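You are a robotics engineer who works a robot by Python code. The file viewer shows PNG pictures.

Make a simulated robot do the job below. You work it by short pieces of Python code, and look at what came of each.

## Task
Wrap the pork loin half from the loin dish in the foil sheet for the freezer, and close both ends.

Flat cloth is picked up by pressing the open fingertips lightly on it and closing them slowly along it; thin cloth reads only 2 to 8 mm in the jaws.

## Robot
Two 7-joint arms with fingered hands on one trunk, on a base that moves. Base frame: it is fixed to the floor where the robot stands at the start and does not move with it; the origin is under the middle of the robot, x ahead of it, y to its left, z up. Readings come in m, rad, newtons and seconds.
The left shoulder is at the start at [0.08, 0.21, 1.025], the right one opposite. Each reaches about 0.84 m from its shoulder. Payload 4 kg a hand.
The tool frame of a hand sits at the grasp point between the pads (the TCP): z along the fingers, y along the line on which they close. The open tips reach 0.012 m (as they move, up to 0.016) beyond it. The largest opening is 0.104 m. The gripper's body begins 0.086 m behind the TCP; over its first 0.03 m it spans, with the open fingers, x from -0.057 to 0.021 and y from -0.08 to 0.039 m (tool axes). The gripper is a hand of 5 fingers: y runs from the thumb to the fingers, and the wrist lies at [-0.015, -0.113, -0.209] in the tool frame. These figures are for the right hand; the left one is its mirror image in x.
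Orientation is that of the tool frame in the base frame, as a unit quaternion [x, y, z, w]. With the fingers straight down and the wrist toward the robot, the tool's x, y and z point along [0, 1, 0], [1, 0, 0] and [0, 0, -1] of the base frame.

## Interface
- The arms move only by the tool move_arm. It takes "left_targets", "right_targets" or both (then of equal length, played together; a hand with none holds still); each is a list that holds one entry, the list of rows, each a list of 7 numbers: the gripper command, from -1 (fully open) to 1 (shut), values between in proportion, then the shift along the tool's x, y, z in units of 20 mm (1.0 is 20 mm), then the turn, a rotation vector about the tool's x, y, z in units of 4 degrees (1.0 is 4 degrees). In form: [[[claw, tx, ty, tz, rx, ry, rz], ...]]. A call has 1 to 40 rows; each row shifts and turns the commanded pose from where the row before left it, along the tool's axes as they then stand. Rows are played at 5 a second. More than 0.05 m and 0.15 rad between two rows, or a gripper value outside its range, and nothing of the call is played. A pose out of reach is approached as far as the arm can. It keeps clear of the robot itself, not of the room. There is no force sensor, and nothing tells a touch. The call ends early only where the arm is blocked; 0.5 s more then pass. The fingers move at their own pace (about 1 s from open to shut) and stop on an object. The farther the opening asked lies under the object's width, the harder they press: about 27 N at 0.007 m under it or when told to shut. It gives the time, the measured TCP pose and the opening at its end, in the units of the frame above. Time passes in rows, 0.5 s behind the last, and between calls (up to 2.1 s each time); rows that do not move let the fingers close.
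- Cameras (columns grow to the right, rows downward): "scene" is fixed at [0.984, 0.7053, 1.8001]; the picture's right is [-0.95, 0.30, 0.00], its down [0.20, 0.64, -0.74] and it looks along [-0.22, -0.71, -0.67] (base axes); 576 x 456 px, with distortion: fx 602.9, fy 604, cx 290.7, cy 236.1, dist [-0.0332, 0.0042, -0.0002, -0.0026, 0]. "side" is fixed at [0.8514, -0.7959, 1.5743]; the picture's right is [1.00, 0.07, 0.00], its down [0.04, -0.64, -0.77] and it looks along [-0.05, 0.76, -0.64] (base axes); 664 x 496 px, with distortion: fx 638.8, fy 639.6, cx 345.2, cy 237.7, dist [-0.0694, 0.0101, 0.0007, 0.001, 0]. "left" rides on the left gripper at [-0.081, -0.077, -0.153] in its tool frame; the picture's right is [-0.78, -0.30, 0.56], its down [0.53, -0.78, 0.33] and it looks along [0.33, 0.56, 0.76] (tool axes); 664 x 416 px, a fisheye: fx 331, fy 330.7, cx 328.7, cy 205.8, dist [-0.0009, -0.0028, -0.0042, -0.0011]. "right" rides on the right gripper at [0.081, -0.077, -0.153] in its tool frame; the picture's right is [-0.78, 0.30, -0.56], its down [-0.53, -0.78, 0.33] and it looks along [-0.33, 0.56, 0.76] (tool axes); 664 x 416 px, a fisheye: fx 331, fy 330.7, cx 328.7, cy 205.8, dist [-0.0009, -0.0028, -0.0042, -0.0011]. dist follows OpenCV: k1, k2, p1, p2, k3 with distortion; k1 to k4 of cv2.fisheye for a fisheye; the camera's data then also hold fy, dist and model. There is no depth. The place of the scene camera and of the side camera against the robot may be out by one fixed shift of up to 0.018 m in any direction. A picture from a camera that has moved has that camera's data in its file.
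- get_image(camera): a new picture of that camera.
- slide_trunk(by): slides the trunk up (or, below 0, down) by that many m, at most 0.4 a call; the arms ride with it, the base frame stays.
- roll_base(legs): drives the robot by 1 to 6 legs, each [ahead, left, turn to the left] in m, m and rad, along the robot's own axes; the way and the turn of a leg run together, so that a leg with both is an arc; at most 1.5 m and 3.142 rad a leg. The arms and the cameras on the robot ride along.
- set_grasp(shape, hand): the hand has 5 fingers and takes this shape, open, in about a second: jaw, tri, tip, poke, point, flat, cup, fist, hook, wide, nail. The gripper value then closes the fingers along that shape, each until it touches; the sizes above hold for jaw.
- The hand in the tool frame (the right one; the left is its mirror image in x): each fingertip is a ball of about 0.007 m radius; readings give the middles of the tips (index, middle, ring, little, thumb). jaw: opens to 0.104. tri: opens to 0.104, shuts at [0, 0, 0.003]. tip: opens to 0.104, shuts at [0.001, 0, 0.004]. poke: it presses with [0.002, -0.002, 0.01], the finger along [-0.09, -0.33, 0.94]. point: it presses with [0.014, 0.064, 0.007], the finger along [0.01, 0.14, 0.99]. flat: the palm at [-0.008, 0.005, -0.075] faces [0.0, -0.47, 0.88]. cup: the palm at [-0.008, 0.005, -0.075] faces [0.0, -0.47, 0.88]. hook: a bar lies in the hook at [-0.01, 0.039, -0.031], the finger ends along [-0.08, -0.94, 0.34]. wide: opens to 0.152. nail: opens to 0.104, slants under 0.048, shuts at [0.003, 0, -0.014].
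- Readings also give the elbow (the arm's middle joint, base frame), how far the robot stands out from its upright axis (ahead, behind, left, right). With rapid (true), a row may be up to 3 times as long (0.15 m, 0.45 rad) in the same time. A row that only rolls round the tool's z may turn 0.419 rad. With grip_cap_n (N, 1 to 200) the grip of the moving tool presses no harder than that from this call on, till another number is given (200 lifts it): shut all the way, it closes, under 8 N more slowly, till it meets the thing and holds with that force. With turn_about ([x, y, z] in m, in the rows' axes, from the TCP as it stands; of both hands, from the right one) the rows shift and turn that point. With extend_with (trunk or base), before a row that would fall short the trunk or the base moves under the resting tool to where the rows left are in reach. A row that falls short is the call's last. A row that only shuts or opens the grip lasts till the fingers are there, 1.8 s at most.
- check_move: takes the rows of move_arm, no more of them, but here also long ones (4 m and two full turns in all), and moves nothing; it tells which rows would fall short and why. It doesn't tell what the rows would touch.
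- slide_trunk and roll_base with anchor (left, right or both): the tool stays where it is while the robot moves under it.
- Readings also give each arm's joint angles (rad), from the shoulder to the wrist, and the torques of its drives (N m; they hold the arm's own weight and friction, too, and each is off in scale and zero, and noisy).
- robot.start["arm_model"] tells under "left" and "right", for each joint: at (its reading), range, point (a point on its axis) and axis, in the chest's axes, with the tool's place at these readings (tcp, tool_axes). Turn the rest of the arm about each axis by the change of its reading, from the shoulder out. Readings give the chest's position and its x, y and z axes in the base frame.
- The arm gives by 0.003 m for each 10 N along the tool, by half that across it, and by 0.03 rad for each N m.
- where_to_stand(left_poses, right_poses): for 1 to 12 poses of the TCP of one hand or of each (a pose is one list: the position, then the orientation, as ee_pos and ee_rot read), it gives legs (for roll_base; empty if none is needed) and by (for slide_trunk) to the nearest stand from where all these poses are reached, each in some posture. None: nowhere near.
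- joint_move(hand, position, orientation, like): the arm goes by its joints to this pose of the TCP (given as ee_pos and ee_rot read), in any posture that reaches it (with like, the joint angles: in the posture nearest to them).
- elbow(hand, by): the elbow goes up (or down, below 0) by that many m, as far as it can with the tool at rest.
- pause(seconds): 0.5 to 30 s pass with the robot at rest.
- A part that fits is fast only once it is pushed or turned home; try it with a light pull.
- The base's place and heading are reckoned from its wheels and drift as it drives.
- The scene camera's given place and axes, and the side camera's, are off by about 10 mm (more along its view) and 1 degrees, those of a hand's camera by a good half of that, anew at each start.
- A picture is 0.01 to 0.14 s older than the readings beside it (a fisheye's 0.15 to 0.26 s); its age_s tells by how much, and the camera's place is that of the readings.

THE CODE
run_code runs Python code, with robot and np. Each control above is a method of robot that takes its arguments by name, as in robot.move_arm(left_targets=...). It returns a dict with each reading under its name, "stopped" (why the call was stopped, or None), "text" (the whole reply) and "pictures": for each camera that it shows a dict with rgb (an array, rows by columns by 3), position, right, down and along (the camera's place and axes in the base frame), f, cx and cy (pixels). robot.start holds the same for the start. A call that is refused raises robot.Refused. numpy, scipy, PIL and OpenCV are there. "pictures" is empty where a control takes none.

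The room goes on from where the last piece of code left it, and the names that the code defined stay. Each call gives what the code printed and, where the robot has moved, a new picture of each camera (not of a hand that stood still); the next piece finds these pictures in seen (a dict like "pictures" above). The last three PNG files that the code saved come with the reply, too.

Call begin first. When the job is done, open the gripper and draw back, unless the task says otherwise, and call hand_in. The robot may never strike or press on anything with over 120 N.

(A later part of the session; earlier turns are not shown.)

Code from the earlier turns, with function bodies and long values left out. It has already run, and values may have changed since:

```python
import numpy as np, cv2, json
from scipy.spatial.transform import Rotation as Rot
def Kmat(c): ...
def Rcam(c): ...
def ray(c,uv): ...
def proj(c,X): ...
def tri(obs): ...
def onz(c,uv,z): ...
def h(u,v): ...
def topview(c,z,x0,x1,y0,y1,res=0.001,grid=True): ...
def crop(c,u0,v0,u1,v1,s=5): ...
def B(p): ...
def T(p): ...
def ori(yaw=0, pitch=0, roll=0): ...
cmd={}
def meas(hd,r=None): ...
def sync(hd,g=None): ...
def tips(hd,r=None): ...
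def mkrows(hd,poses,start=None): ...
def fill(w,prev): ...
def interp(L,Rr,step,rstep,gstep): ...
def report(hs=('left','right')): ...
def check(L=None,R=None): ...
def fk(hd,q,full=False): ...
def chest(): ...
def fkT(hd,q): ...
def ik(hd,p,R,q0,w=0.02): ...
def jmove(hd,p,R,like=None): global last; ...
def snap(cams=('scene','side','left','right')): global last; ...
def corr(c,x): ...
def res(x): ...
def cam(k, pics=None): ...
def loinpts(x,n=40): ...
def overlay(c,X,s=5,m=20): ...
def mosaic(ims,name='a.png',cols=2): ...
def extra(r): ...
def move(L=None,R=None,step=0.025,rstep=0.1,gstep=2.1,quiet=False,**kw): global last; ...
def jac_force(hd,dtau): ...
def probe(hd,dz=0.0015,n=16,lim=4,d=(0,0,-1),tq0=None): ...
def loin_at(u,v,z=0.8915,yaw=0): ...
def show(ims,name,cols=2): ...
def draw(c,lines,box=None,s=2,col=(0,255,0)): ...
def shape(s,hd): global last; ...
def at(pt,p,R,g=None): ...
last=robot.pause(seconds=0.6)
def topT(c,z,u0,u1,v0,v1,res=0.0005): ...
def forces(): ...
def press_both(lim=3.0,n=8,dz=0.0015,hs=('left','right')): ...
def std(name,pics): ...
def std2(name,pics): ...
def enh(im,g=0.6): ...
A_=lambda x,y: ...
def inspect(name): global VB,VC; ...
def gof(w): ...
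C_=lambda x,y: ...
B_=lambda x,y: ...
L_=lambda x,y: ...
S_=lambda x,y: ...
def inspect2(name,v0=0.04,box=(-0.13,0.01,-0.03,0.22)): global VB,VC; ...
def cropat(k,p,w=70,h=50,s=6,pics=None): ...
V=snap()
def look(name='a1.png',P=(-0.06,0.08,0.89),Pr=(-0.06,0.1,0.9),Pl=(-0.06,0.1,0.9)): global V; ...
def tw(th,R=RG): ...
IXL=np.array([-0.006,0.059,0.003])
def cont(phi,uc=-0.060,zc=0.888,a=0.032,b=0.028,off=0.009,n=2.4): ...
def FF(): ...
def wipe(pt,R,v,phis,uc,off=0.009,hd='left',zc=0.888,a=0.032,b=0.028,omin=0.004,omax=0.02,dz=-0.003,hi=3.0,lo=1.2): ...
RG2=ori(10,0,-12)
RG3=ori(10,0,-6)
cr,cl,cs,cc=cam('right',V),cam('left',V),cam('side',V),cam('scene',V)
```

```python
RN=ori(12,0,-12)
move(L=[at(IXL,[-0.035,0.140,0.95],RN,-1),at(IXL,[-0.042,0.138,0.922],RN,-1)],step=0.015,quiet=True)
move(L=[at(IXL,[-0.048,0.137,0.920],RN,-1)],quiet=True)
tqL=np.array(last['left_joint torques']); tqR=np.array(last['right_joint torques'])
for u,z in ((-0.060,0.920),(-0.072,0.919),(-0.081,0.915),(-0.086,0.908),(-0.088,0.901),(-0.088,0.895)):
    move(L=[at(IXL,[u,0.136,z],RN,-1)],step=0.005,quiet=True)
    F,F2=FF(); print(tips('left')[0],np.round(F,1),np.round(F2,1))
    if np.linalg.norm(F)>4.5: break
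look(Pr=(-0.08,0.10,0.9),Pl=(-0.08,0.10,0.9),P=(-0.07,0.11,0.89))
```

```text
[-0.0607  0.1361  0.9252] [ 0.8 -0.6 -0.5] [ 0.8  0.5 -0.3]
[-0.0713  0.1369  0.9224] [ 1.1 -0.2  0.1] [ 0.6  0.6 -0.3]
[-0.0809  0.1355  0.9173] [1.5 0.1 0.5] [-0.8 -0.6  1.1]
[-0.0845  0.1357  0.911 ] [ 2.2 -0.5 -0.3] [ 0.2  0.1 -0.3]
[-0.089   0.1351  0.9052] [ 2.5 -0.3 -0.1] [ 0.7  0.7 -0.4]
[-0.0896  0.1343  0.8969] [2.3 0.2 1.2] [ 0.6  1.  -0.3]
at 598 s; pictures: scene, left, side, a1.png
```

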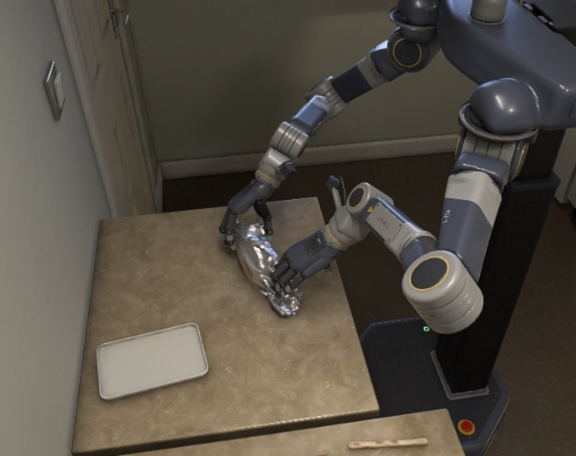

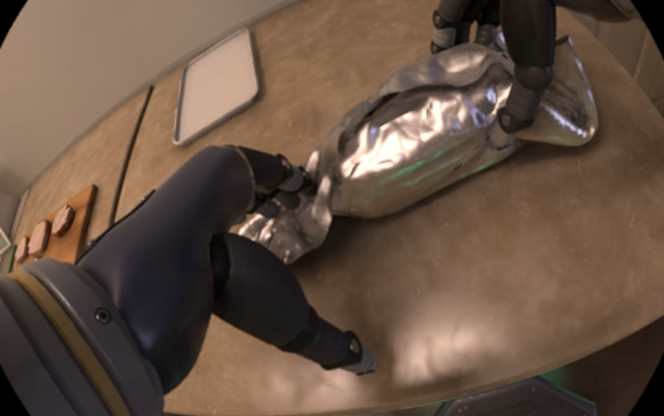

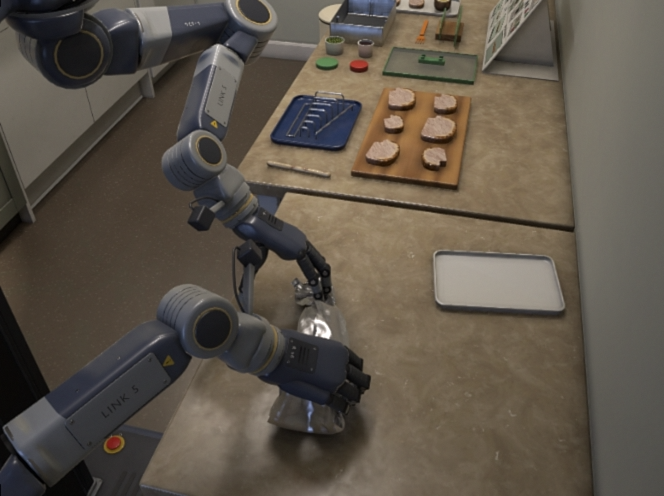

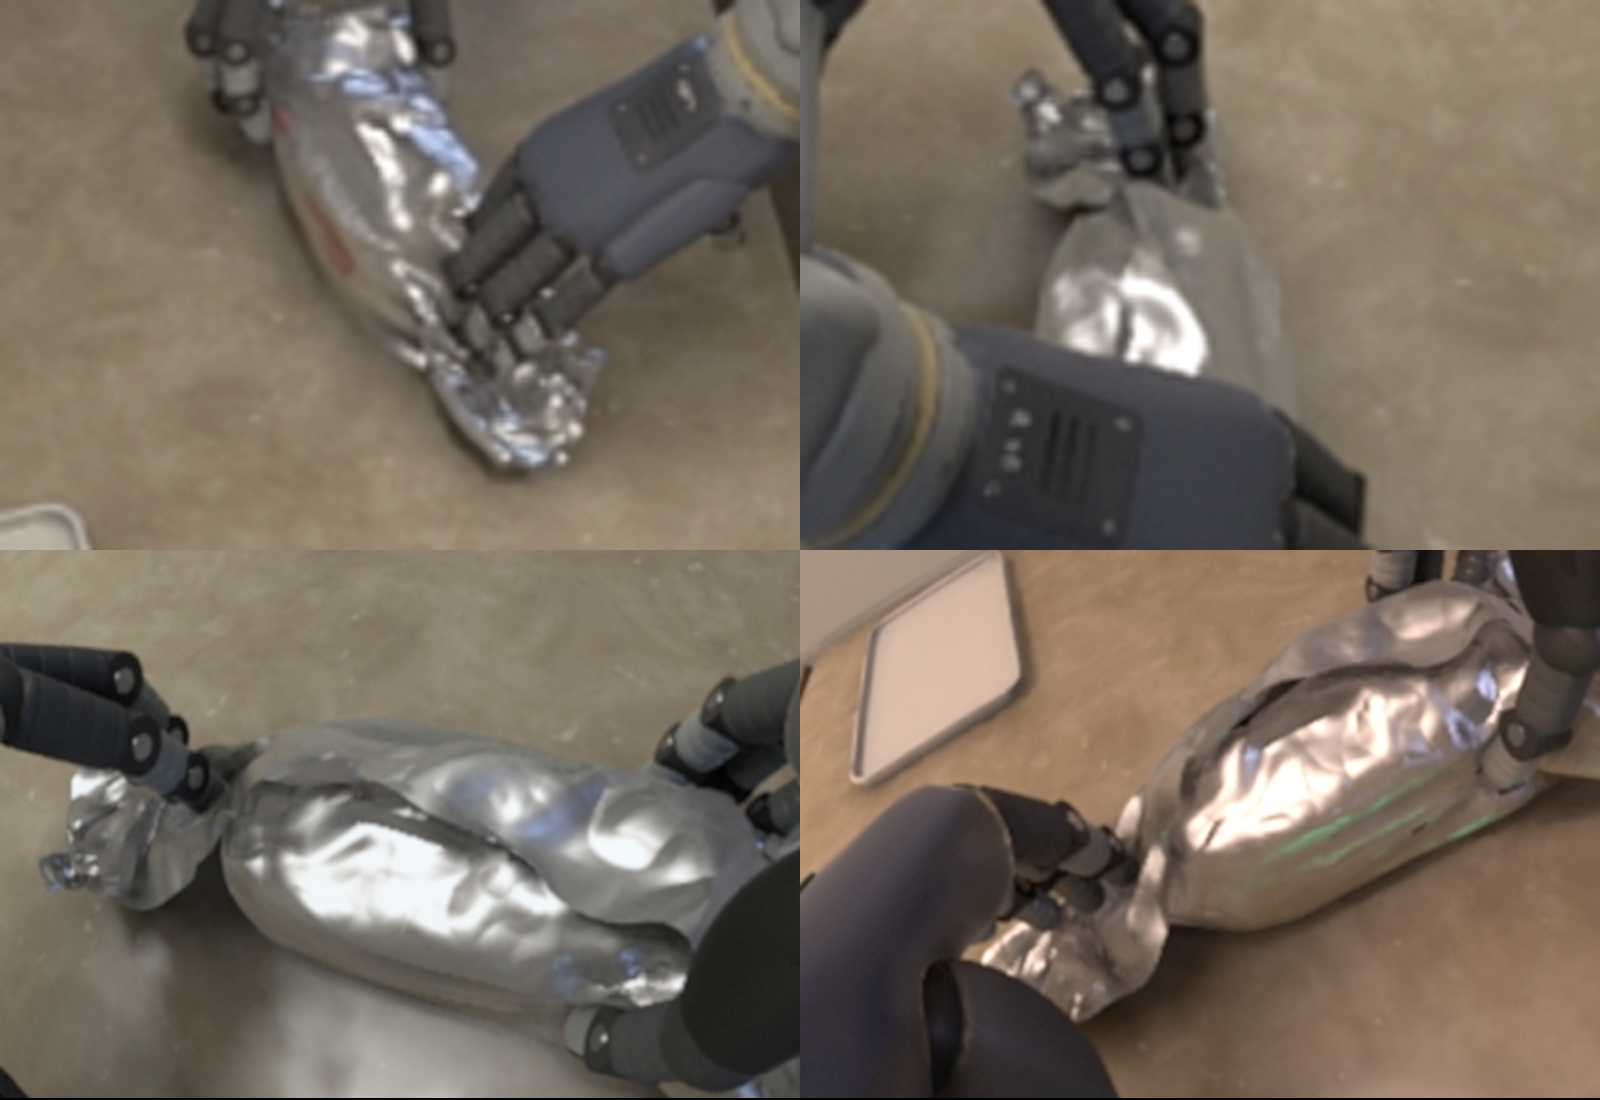

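```python
for u,v,z in ((-0.089,0.137,0.890),(-0.089,0.138,0.886),(-0.089,0.139,0.882),(-0.089,0.139,0.879),(-0.089,0.139,0.876)):
    move(L=[at(IXL,[u,v,z],RN,-1)],step=0.005,quiet=True)
    F,F2=FF(); print(tips('left')[0],tips('left')[:4,2].min(),np.round(F,1),np.round(F2,1))
    if np.linalg.norm(F)>6: break
look(Pr=(-0.08,0.10,0.9),Pl=(-0.08,0.10,0.9),P=(-0.07,0.11,0.89),name='a0.png')
move(L=[at(IXL,[-0.089,0.143,0.93],RN,-1),([-0.045,0.19,0.97],ori(0,0,-10),-1)],step=0.015)
look(Pr=(-0.08,0.10,0.9),Pl=(-0.08,0.10,0.9),P=(-0.07,0.11,0.89))
cr,cl,cs,cc=cam('right',V),cam('left',V),cam('side',V),cam('scene',V)
show([enh(topT(c,0.89,-0.16,-0.01,-0.04,0.24,0.00025),.75) for c in (cr,cl)],'a2.png',1)
print(cr['position'],cl['position'])
```

```text
[-0.0908  0.1347  0.8928] 0.8875171122031466 [ 2.7 -1.  -1.1] [ 0.   0.3 -0.2]
[-0.0886  0.1376  0.8889] 0.8843246171684457 [ 2.4 -0.3  0.8] [0.6 1.1 0.7]
[-0.088   0.1367  0.8886] 0.8830037725081726 [ 3.3 -0.9 -0.1] [ 0.7  1.1 -0.1]
[-0.0971  0.1358  0.8808] 0.8789386595656009 [3.2 0.1 2. ] [0.5 1.4 0.3]
[-0.0986  0.135   0.8791] 0.8767462577266663 [ 3.8 -0.7  2. ] [0.5 1.8 0.4]
left pos [-0.044   0.1904  0.9718] err mm [1.  0.4 1.8] rot err [-0.3 -0.4  0.2] w 0.0976 q [1.005, 1.71, -1.929, 1.925, 0.965, -0.726, 1.325]
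[-0.1257  0.0112  1.0701] [-0.1199  0.1316  1.1437]
at 609 s; pictures: scene, left, side, a0.png, a1.png, a2.png
```

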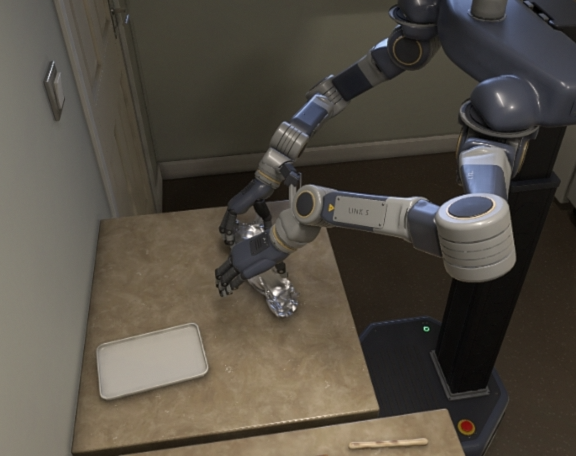

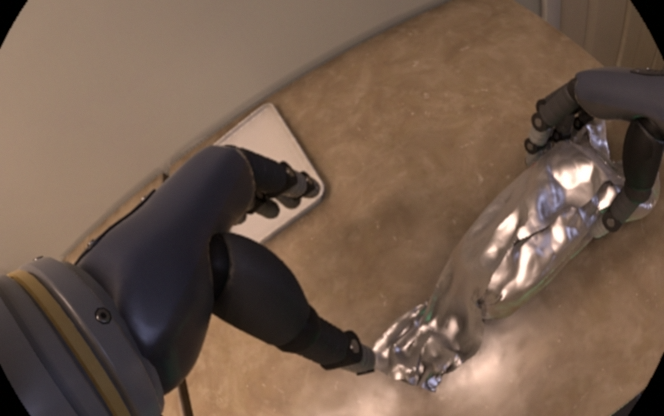

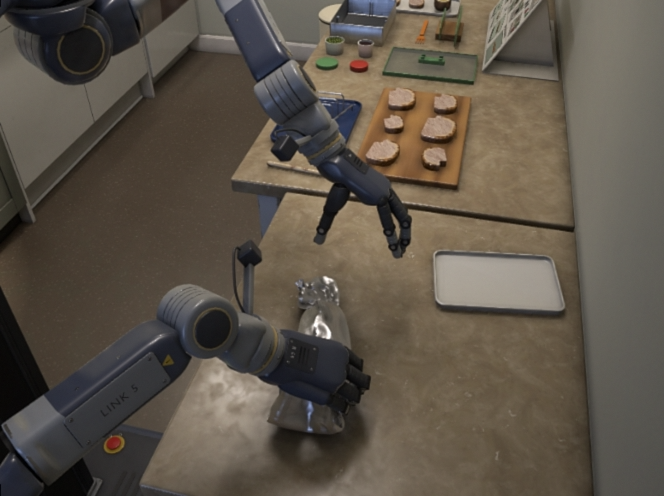

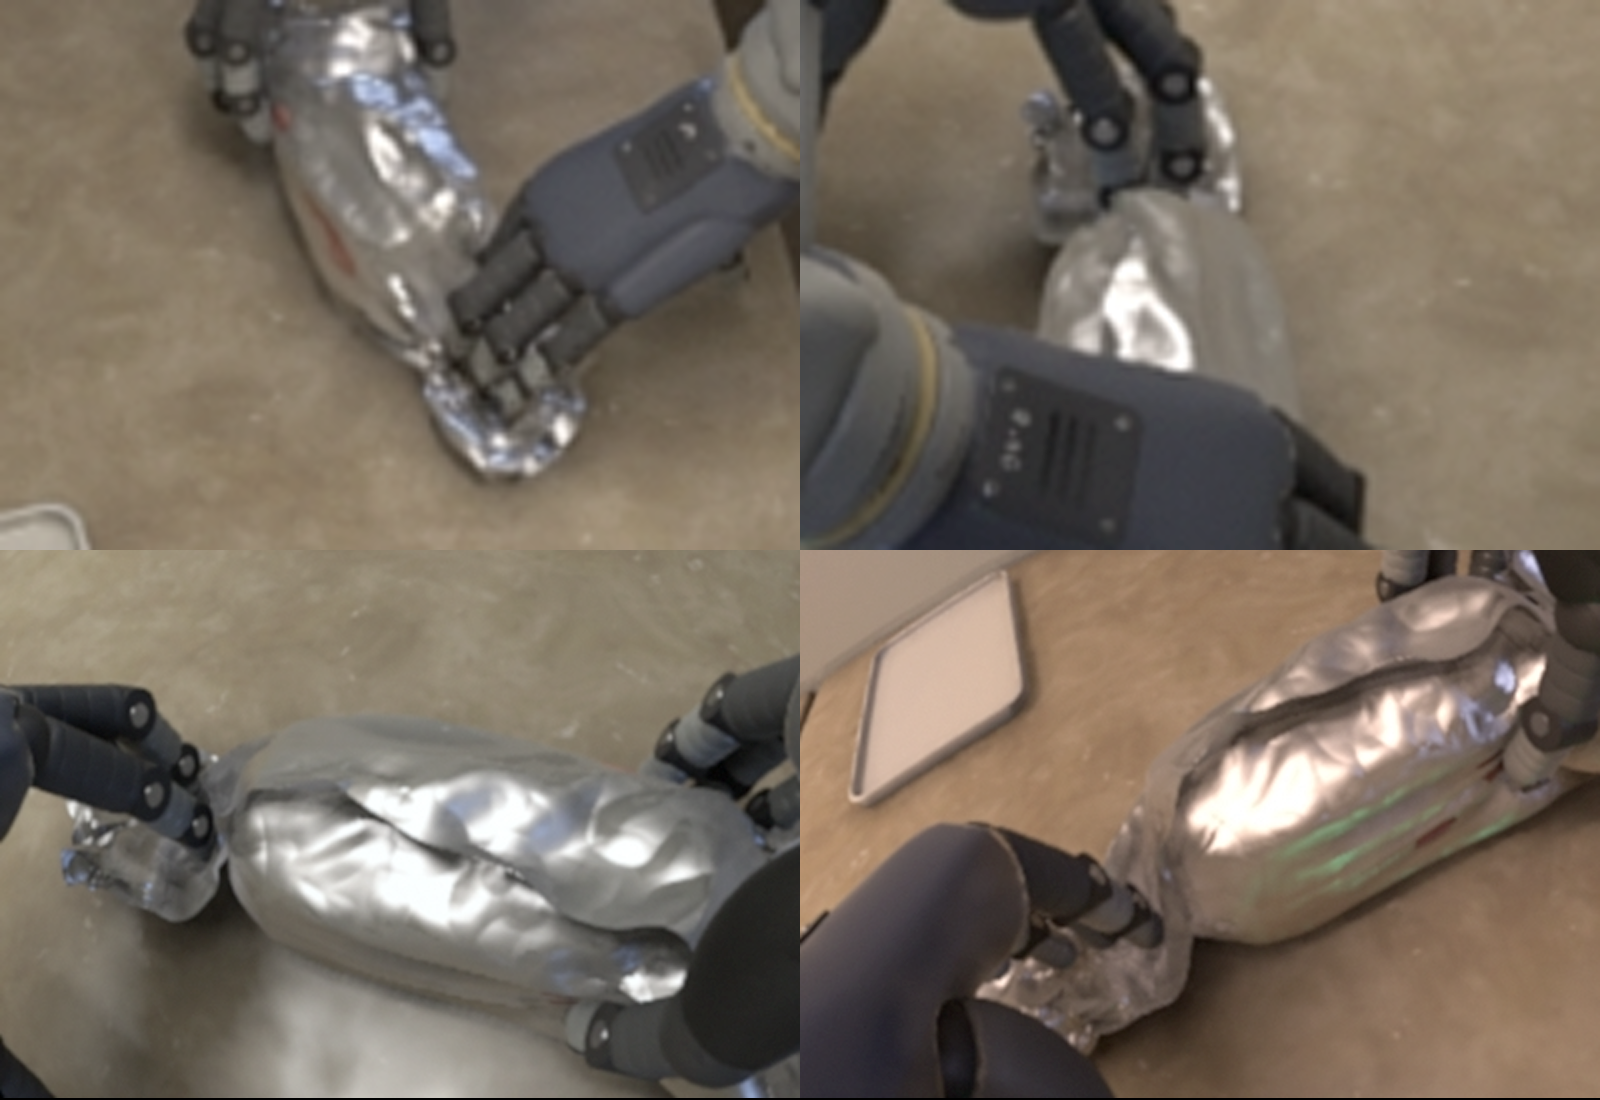

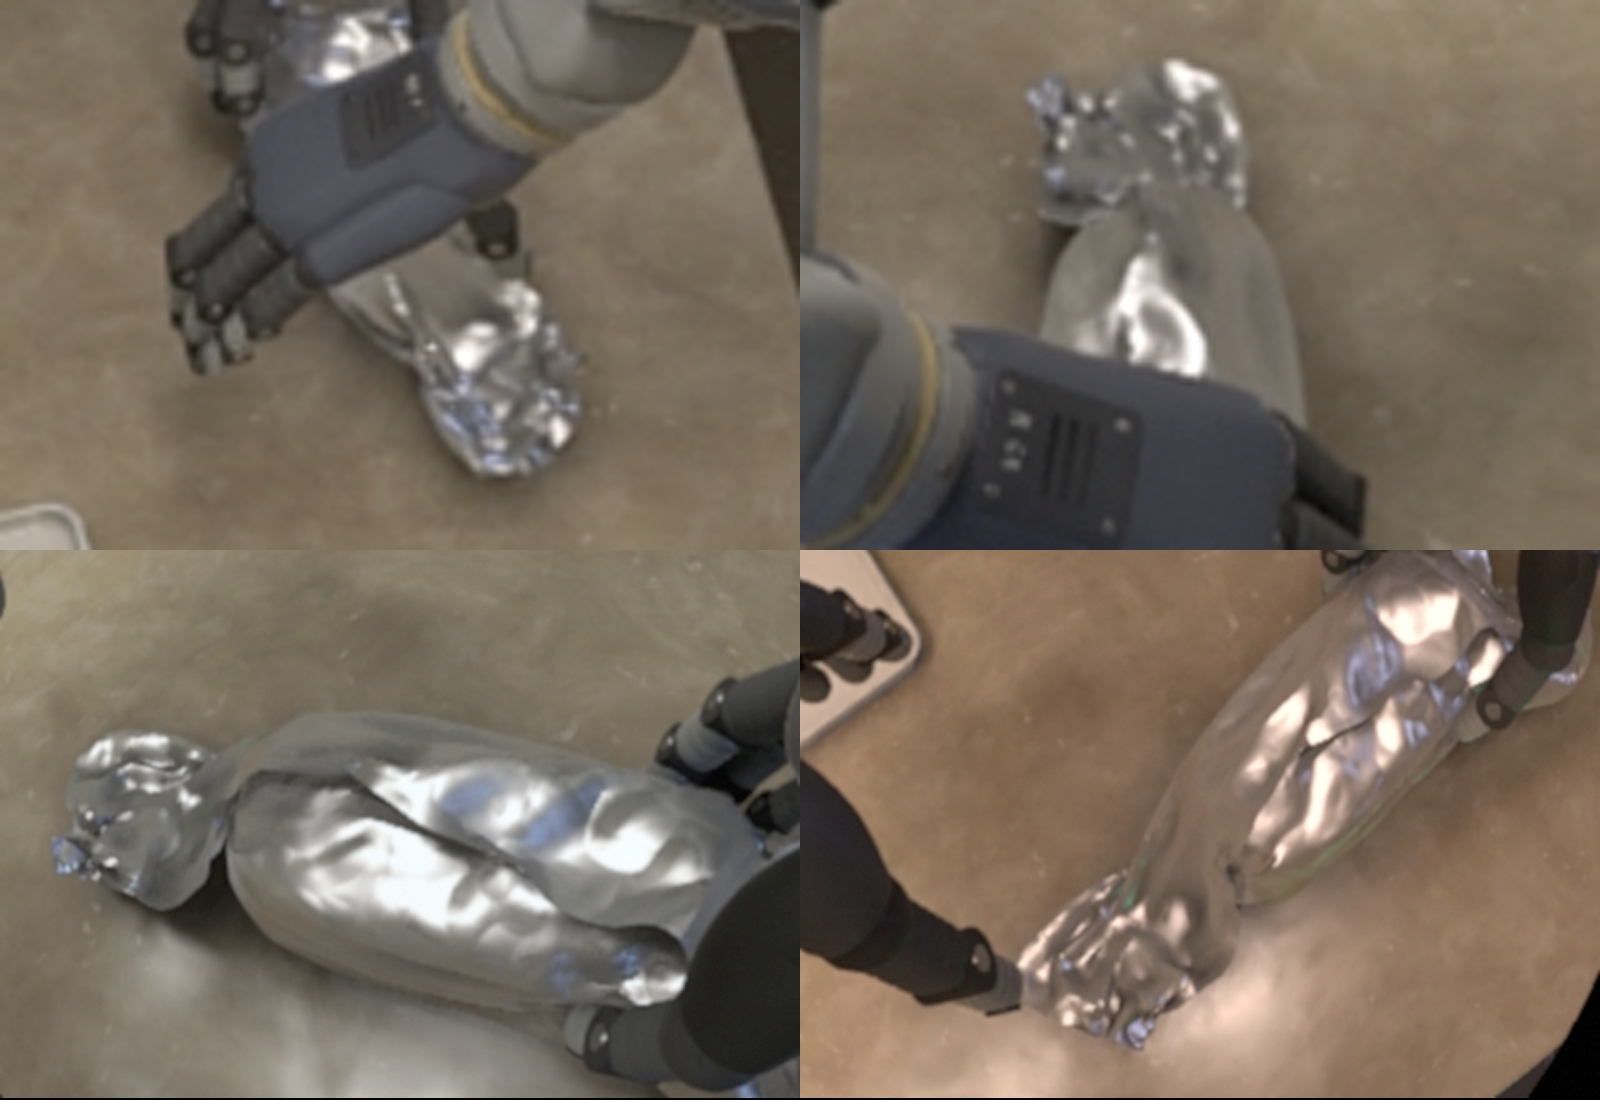

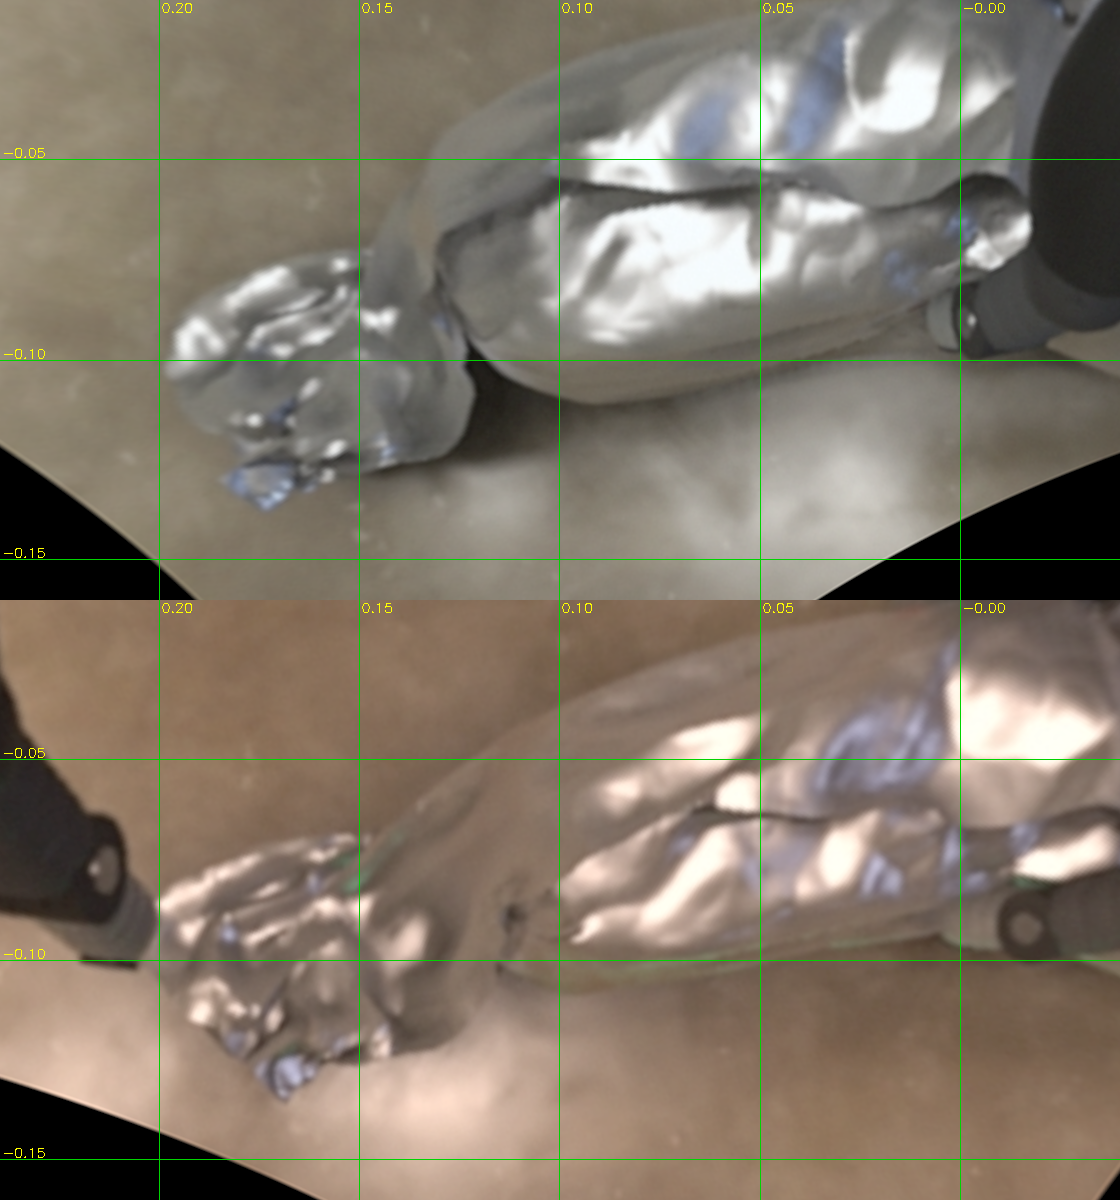

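```python
def tw2(th,yaw=15,roll=-10): return Rot.from_euler('z',yaw,degrees=True).as_matrix()@Rot.from_euler('y',-th,degrees=True).as_matrix()@ori(0,0,roll)
move(L=[([-0.099,0.166,0.95],tw2(-22),-0.58),([-0.099,0.166,0.902],tw2(-22),-0.58)],step=0.012)
print(tips('left'))
dz=tips('left')[:4,2].min()-0.8705
move(L=[(cmd['left'][0]-[0,0,dz],None)],step=0.004)
print(tips('left'))
look(Pr=(-0.08,0.12,0.9),Pl=(-0.08,0.12,0.9),P=(-0.07,0.13,0.89),name='a0.png')
move(L=[(None,None,0.4)],gstep=0.1,grip_cap_n=10)
look(Pr=(-0.08,0.12,0.9),Pl=(-0.08,0.12,0.9),P=(-0.07,0.13,0.89))
```

```text
left pos [-0.0979  0.1651  0.905 ] err mm [ 1.1 -0.9  3. ] rot err [-0.1 -0.3 -0.2] w 0.0823 q [0.84, 1.637, -2.011, 1.829, 1.253, -0.915, 1.47]
[[-0.0533  0.1701  0.8843]
 [-0.0598  0.185   0.8826]
 [-0.0637  0.2026  0.8829]
 [-0.0662  0.2193  0.894 ]
 [-0.1408  0.1528  0.9189]]
left pos [-0.0984  0.1658  0.8923] err mm [ 0.6 -0.2  2.4] rot err [-0.1 -0.3 -0.2] w 0.084 q [0.836, 1.607, -2.033, 1.813, 1.218, -0.902, 1.478]
[[-0.0547  0.1708  0.8715]
 [-0.0601  0.1862  0.8699]
 [-0.0642  0.2033  0.8702]
 [-0.0667  0.22    0.8813]
 [-0.1429  0.1533  0.9079]]
left pos [-0.0984  0.1659  0.8924] err mm [ 0.6 -0.1  2.5] rot err [-0.1 -0.3 -0.2] w 0.0308 q [0.836, 1.607, -2.033, 1.813, 1.218, -0.902, 1.478]
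at 619 s; pictures: scene, left, side, a0.png, a1.png
```

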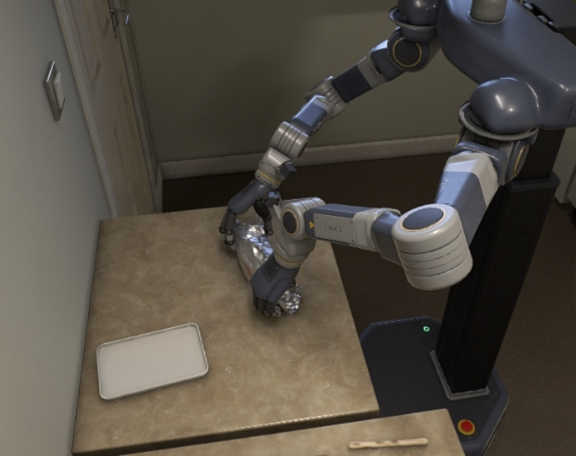

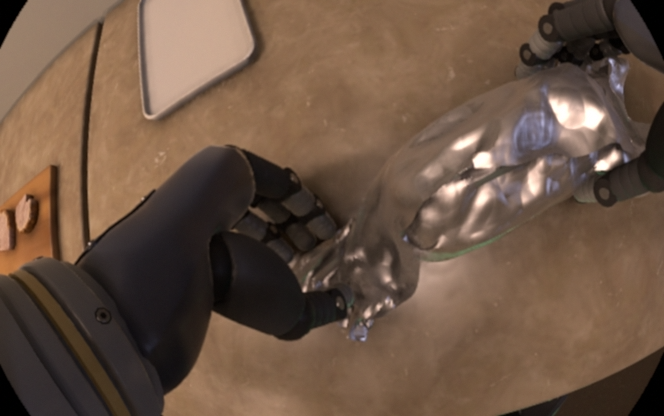

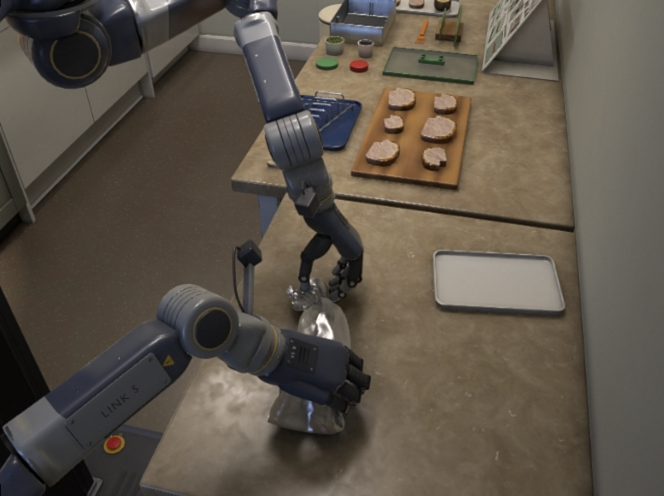

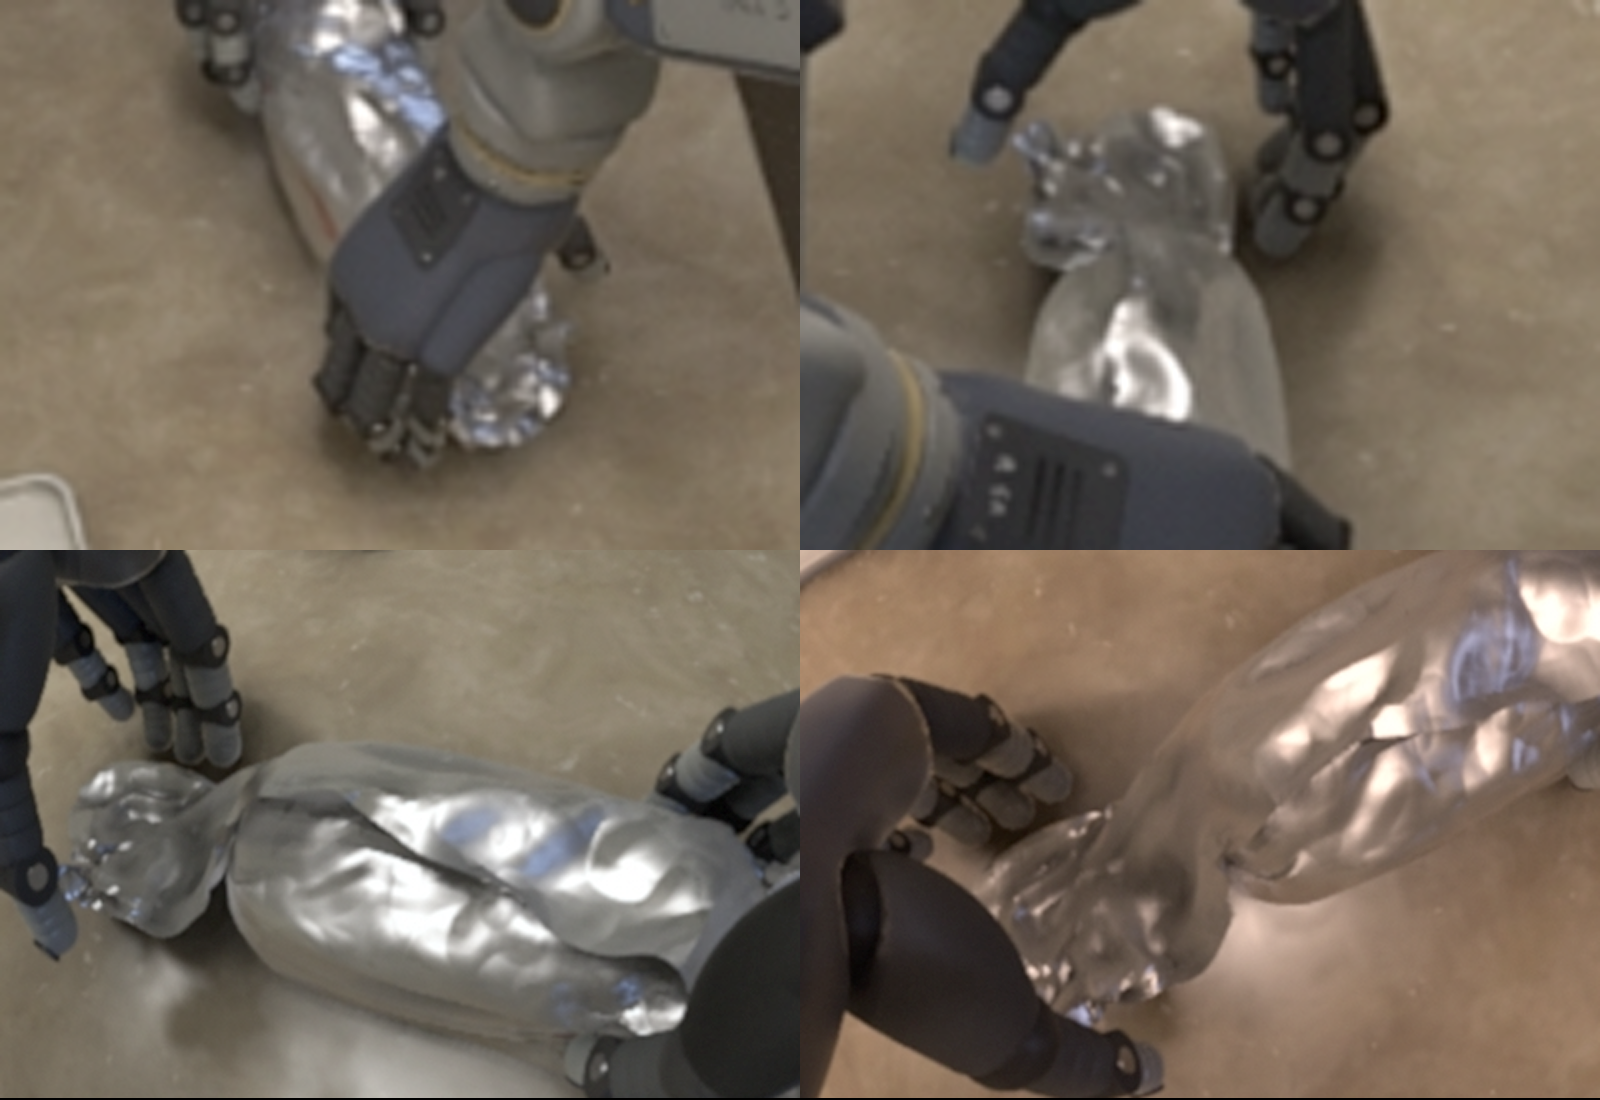

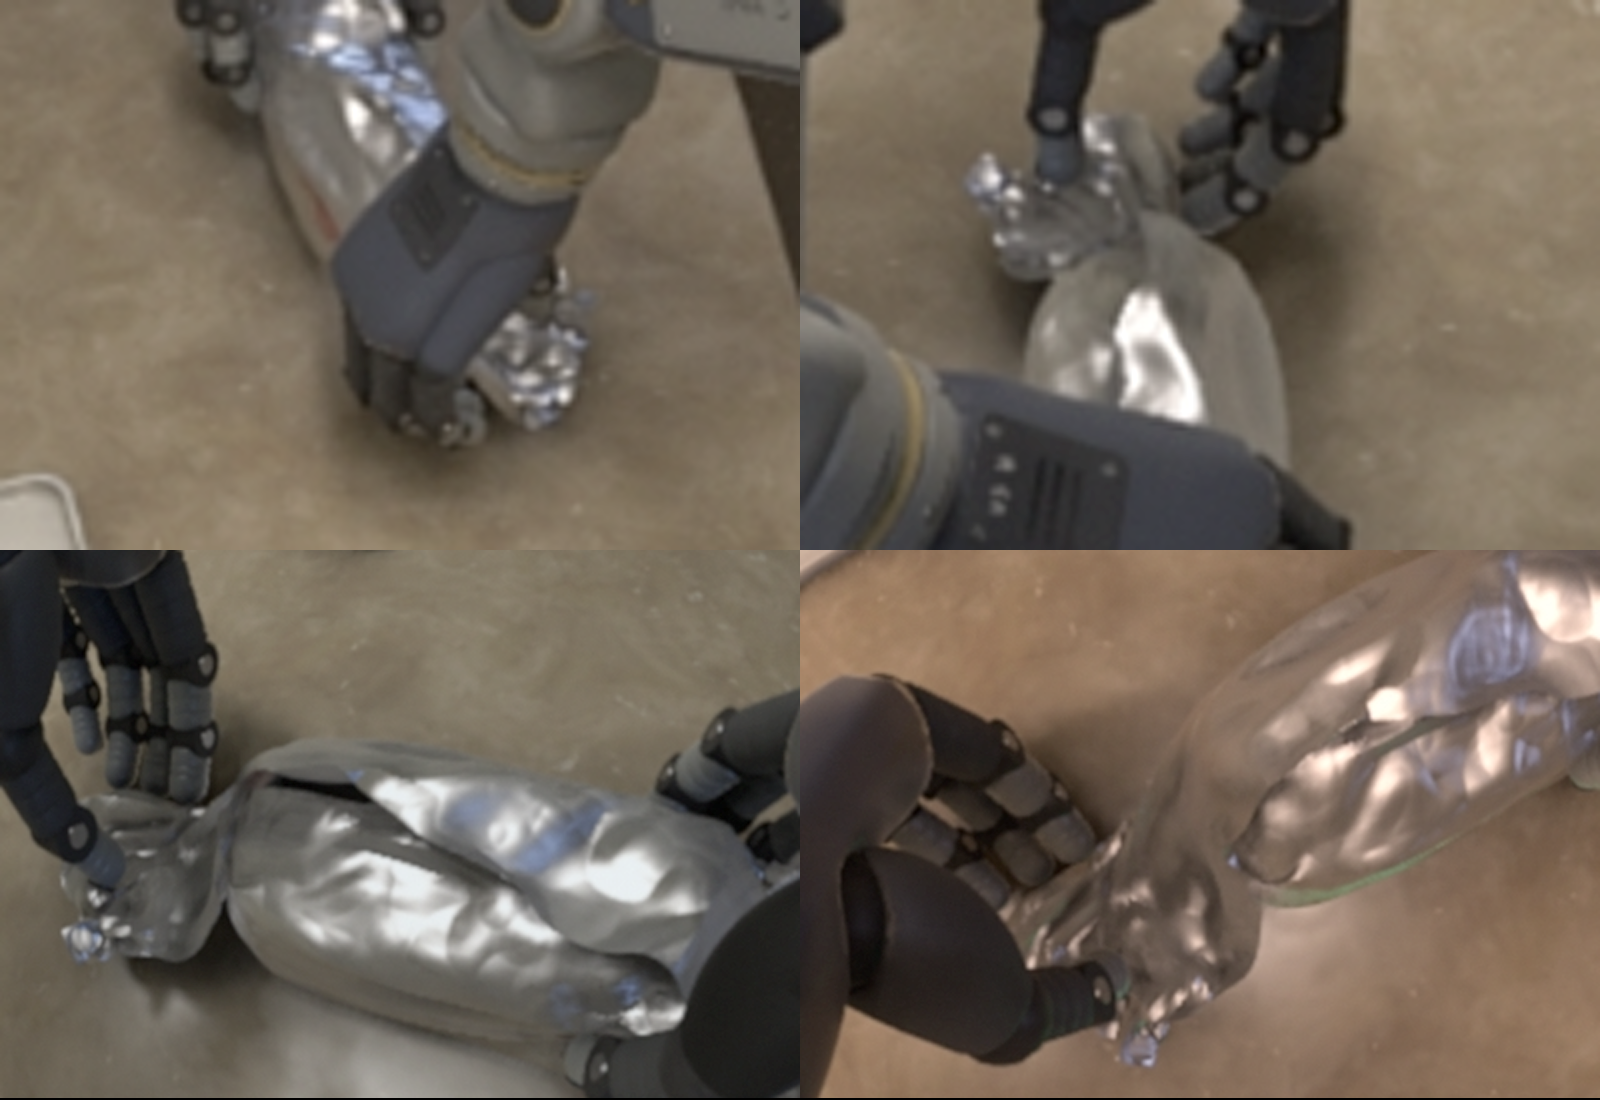

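```python
move(L=[([-0.105,0.165,0.886],None,0.75),([-0.105,0.165,0.885],None,1.0),(None,None,1.0)],gstep=0.1,grip_cap_n=10)
print(tips('left'))
tqR=np.array(last['right_joint torques'])
move(L=[([-0.103,0.167,0.885],None,1.0)],quiet=True)
tqL=np.array(last['left_joint torques'])
for i in range(5):
    move(L=[(cmd['left'][0]+[0.002,0.0025,-0.0005],None)],step=0.003,quiet=True)
    F,F2=FF()
    print(meas('left')[0],np.round(F,1),np.round(F2,1),last['left_gripper_width'])
    if np.linalg.norm(F)>3: break
look(Pr=(-0.08,0.12,0.9),Pl=(-0.08,0.12,0.9),P=(-0.07,0.13,0.89))
```

```text
left pos [-0.104   0.1637  0.8876] err mm [ 1.  -1.3  2.6] rot err [-0.1 -0.3 -0.2] w 0.0035 q [0.84, 1.593, -2.044, 1.831, 1.185, -0.902, 1.504]
[[-0.0964  0.1586  0.883 ]
 [-0.1034  0.1746  0.8805]
 [-0.1087  0.1894  0.8817]
 [-0.1085  0.208   0.8889]
 [-0.1076  0.1624  0.8879]]
[-0.1005  0.17    0.8857] [-0.9  0.8  2.3] [ 0.3  0.2 -0.4] 0.0035
[-0.0986  0.1716  0.8864] [-0.5 -0.2 -0.4] [-0.4 -0.3  0.4] 0.0035
[-0.0958  0.1736  0.8859] [-1.3  0.4  1.4] [ 0.2 -0.1  0.1] 0.0035
[-0.0933  0.1758  0.8847] [ 0.3 -0.4 -1. ] [-0.1 -0.2  0. ] 0.0035
[-0.0925  0.1782  0.8849] [ 0.2 -0.3 -1.3] [ 0.8  0.8 -1.4] 0.0035
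at 627 s; pictures: scene, left, side, a1.png
```

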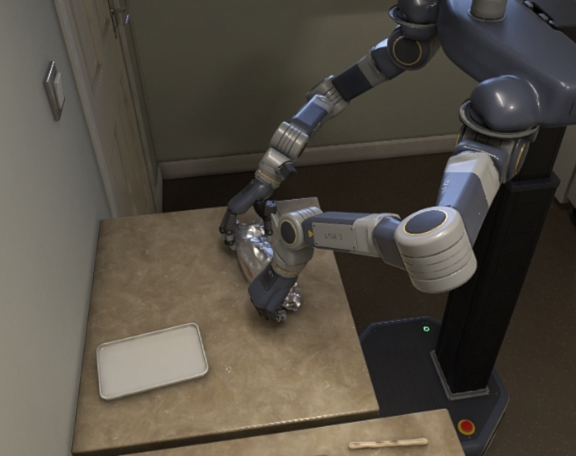

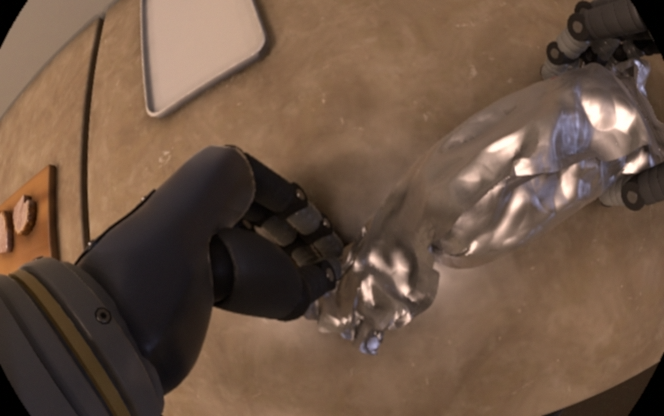

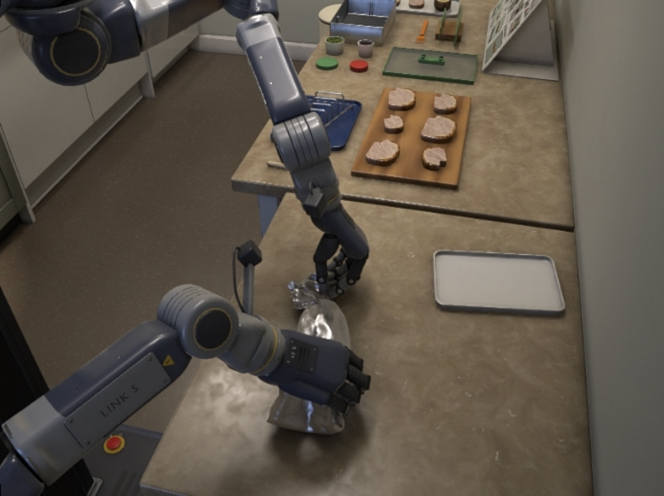

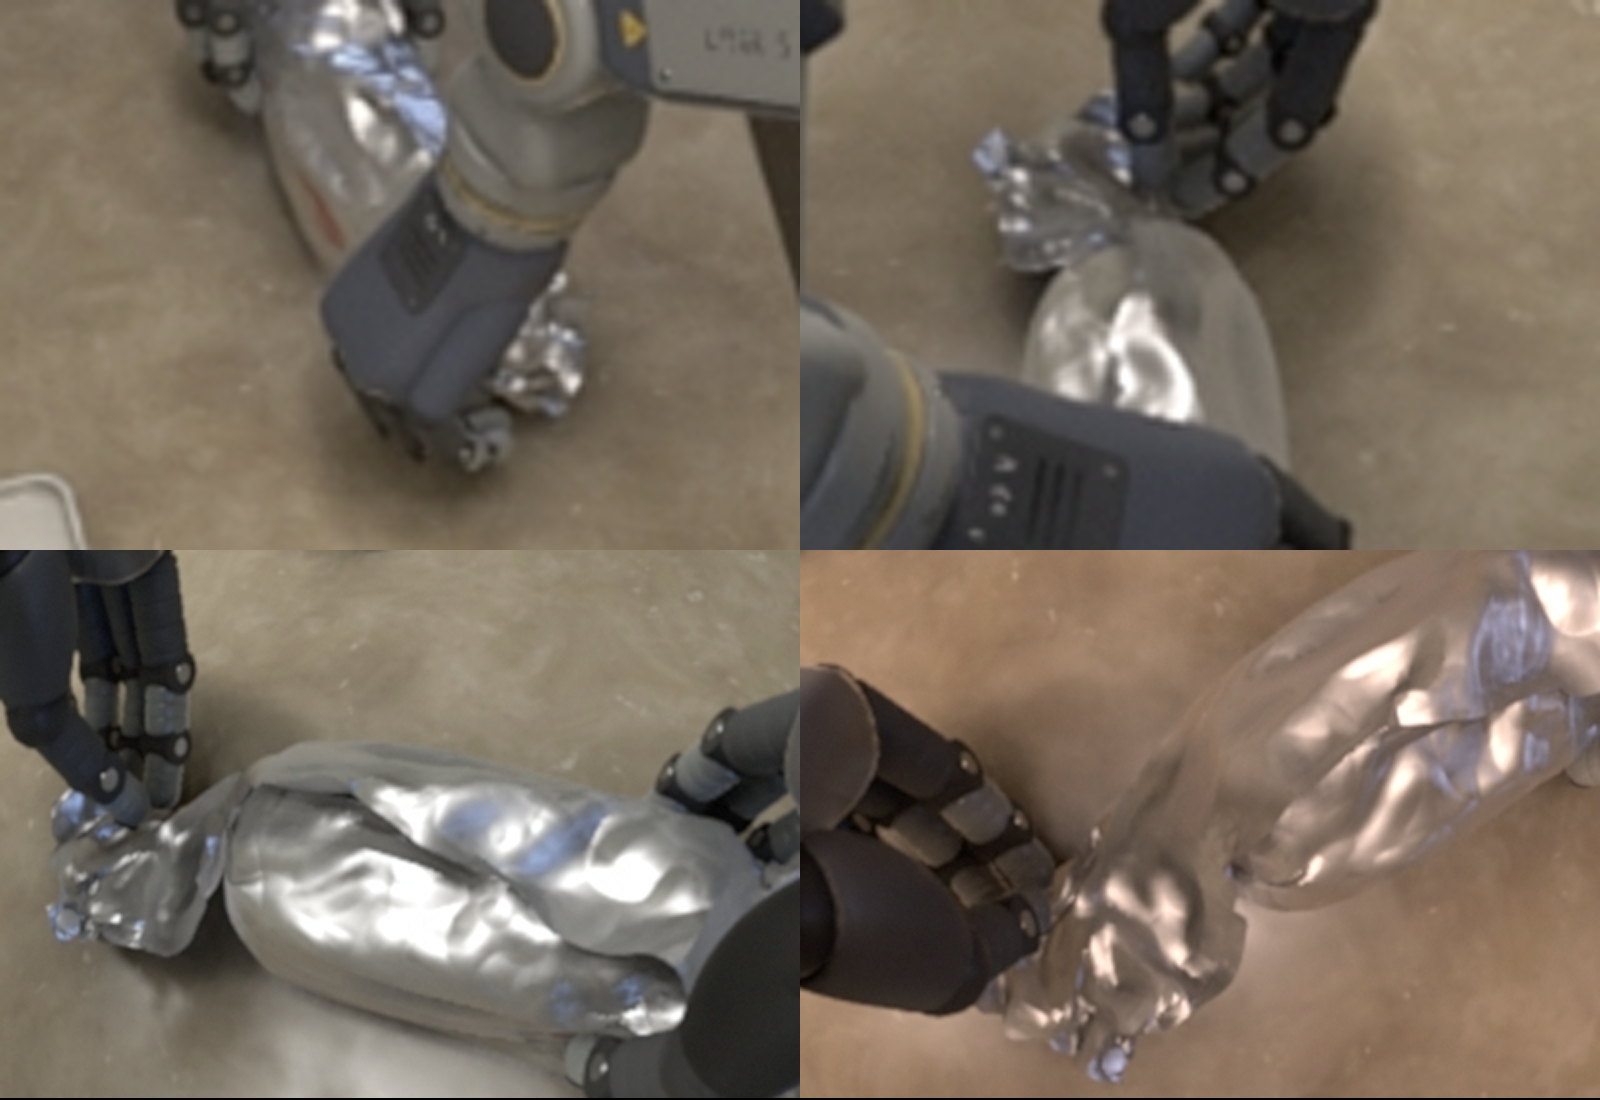

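```python
move(L=[([-0.088,0.182,0.905],None,0.6),([-0.095,0.175,0.94],tw2(0,22,-8),-0.7)],step=0.012,quiet=True)
look(Pr=(-0.08,0.12,0.9),Pl=(-0.08,0.12,0.9),P=(-0.07,0.13,0.89),name='a0.png')
cr,cl,cs,cc=cam('right',V),cam('left',V),cam('side',V),cam('scene',V)
show([enh(topT(c,0.885,-0.17,-0.02,0.04,0.24,0.00025),.75) for c in (cr,cl)],'a2.png',2)
print(cr['position'],cl['position'])
```

```text
[-0.1256  0.0112  1.0703] [-0.1409  0.086   1.1097]
at 629 s; pictures: scene, left, side, a0.png, a2.png
```

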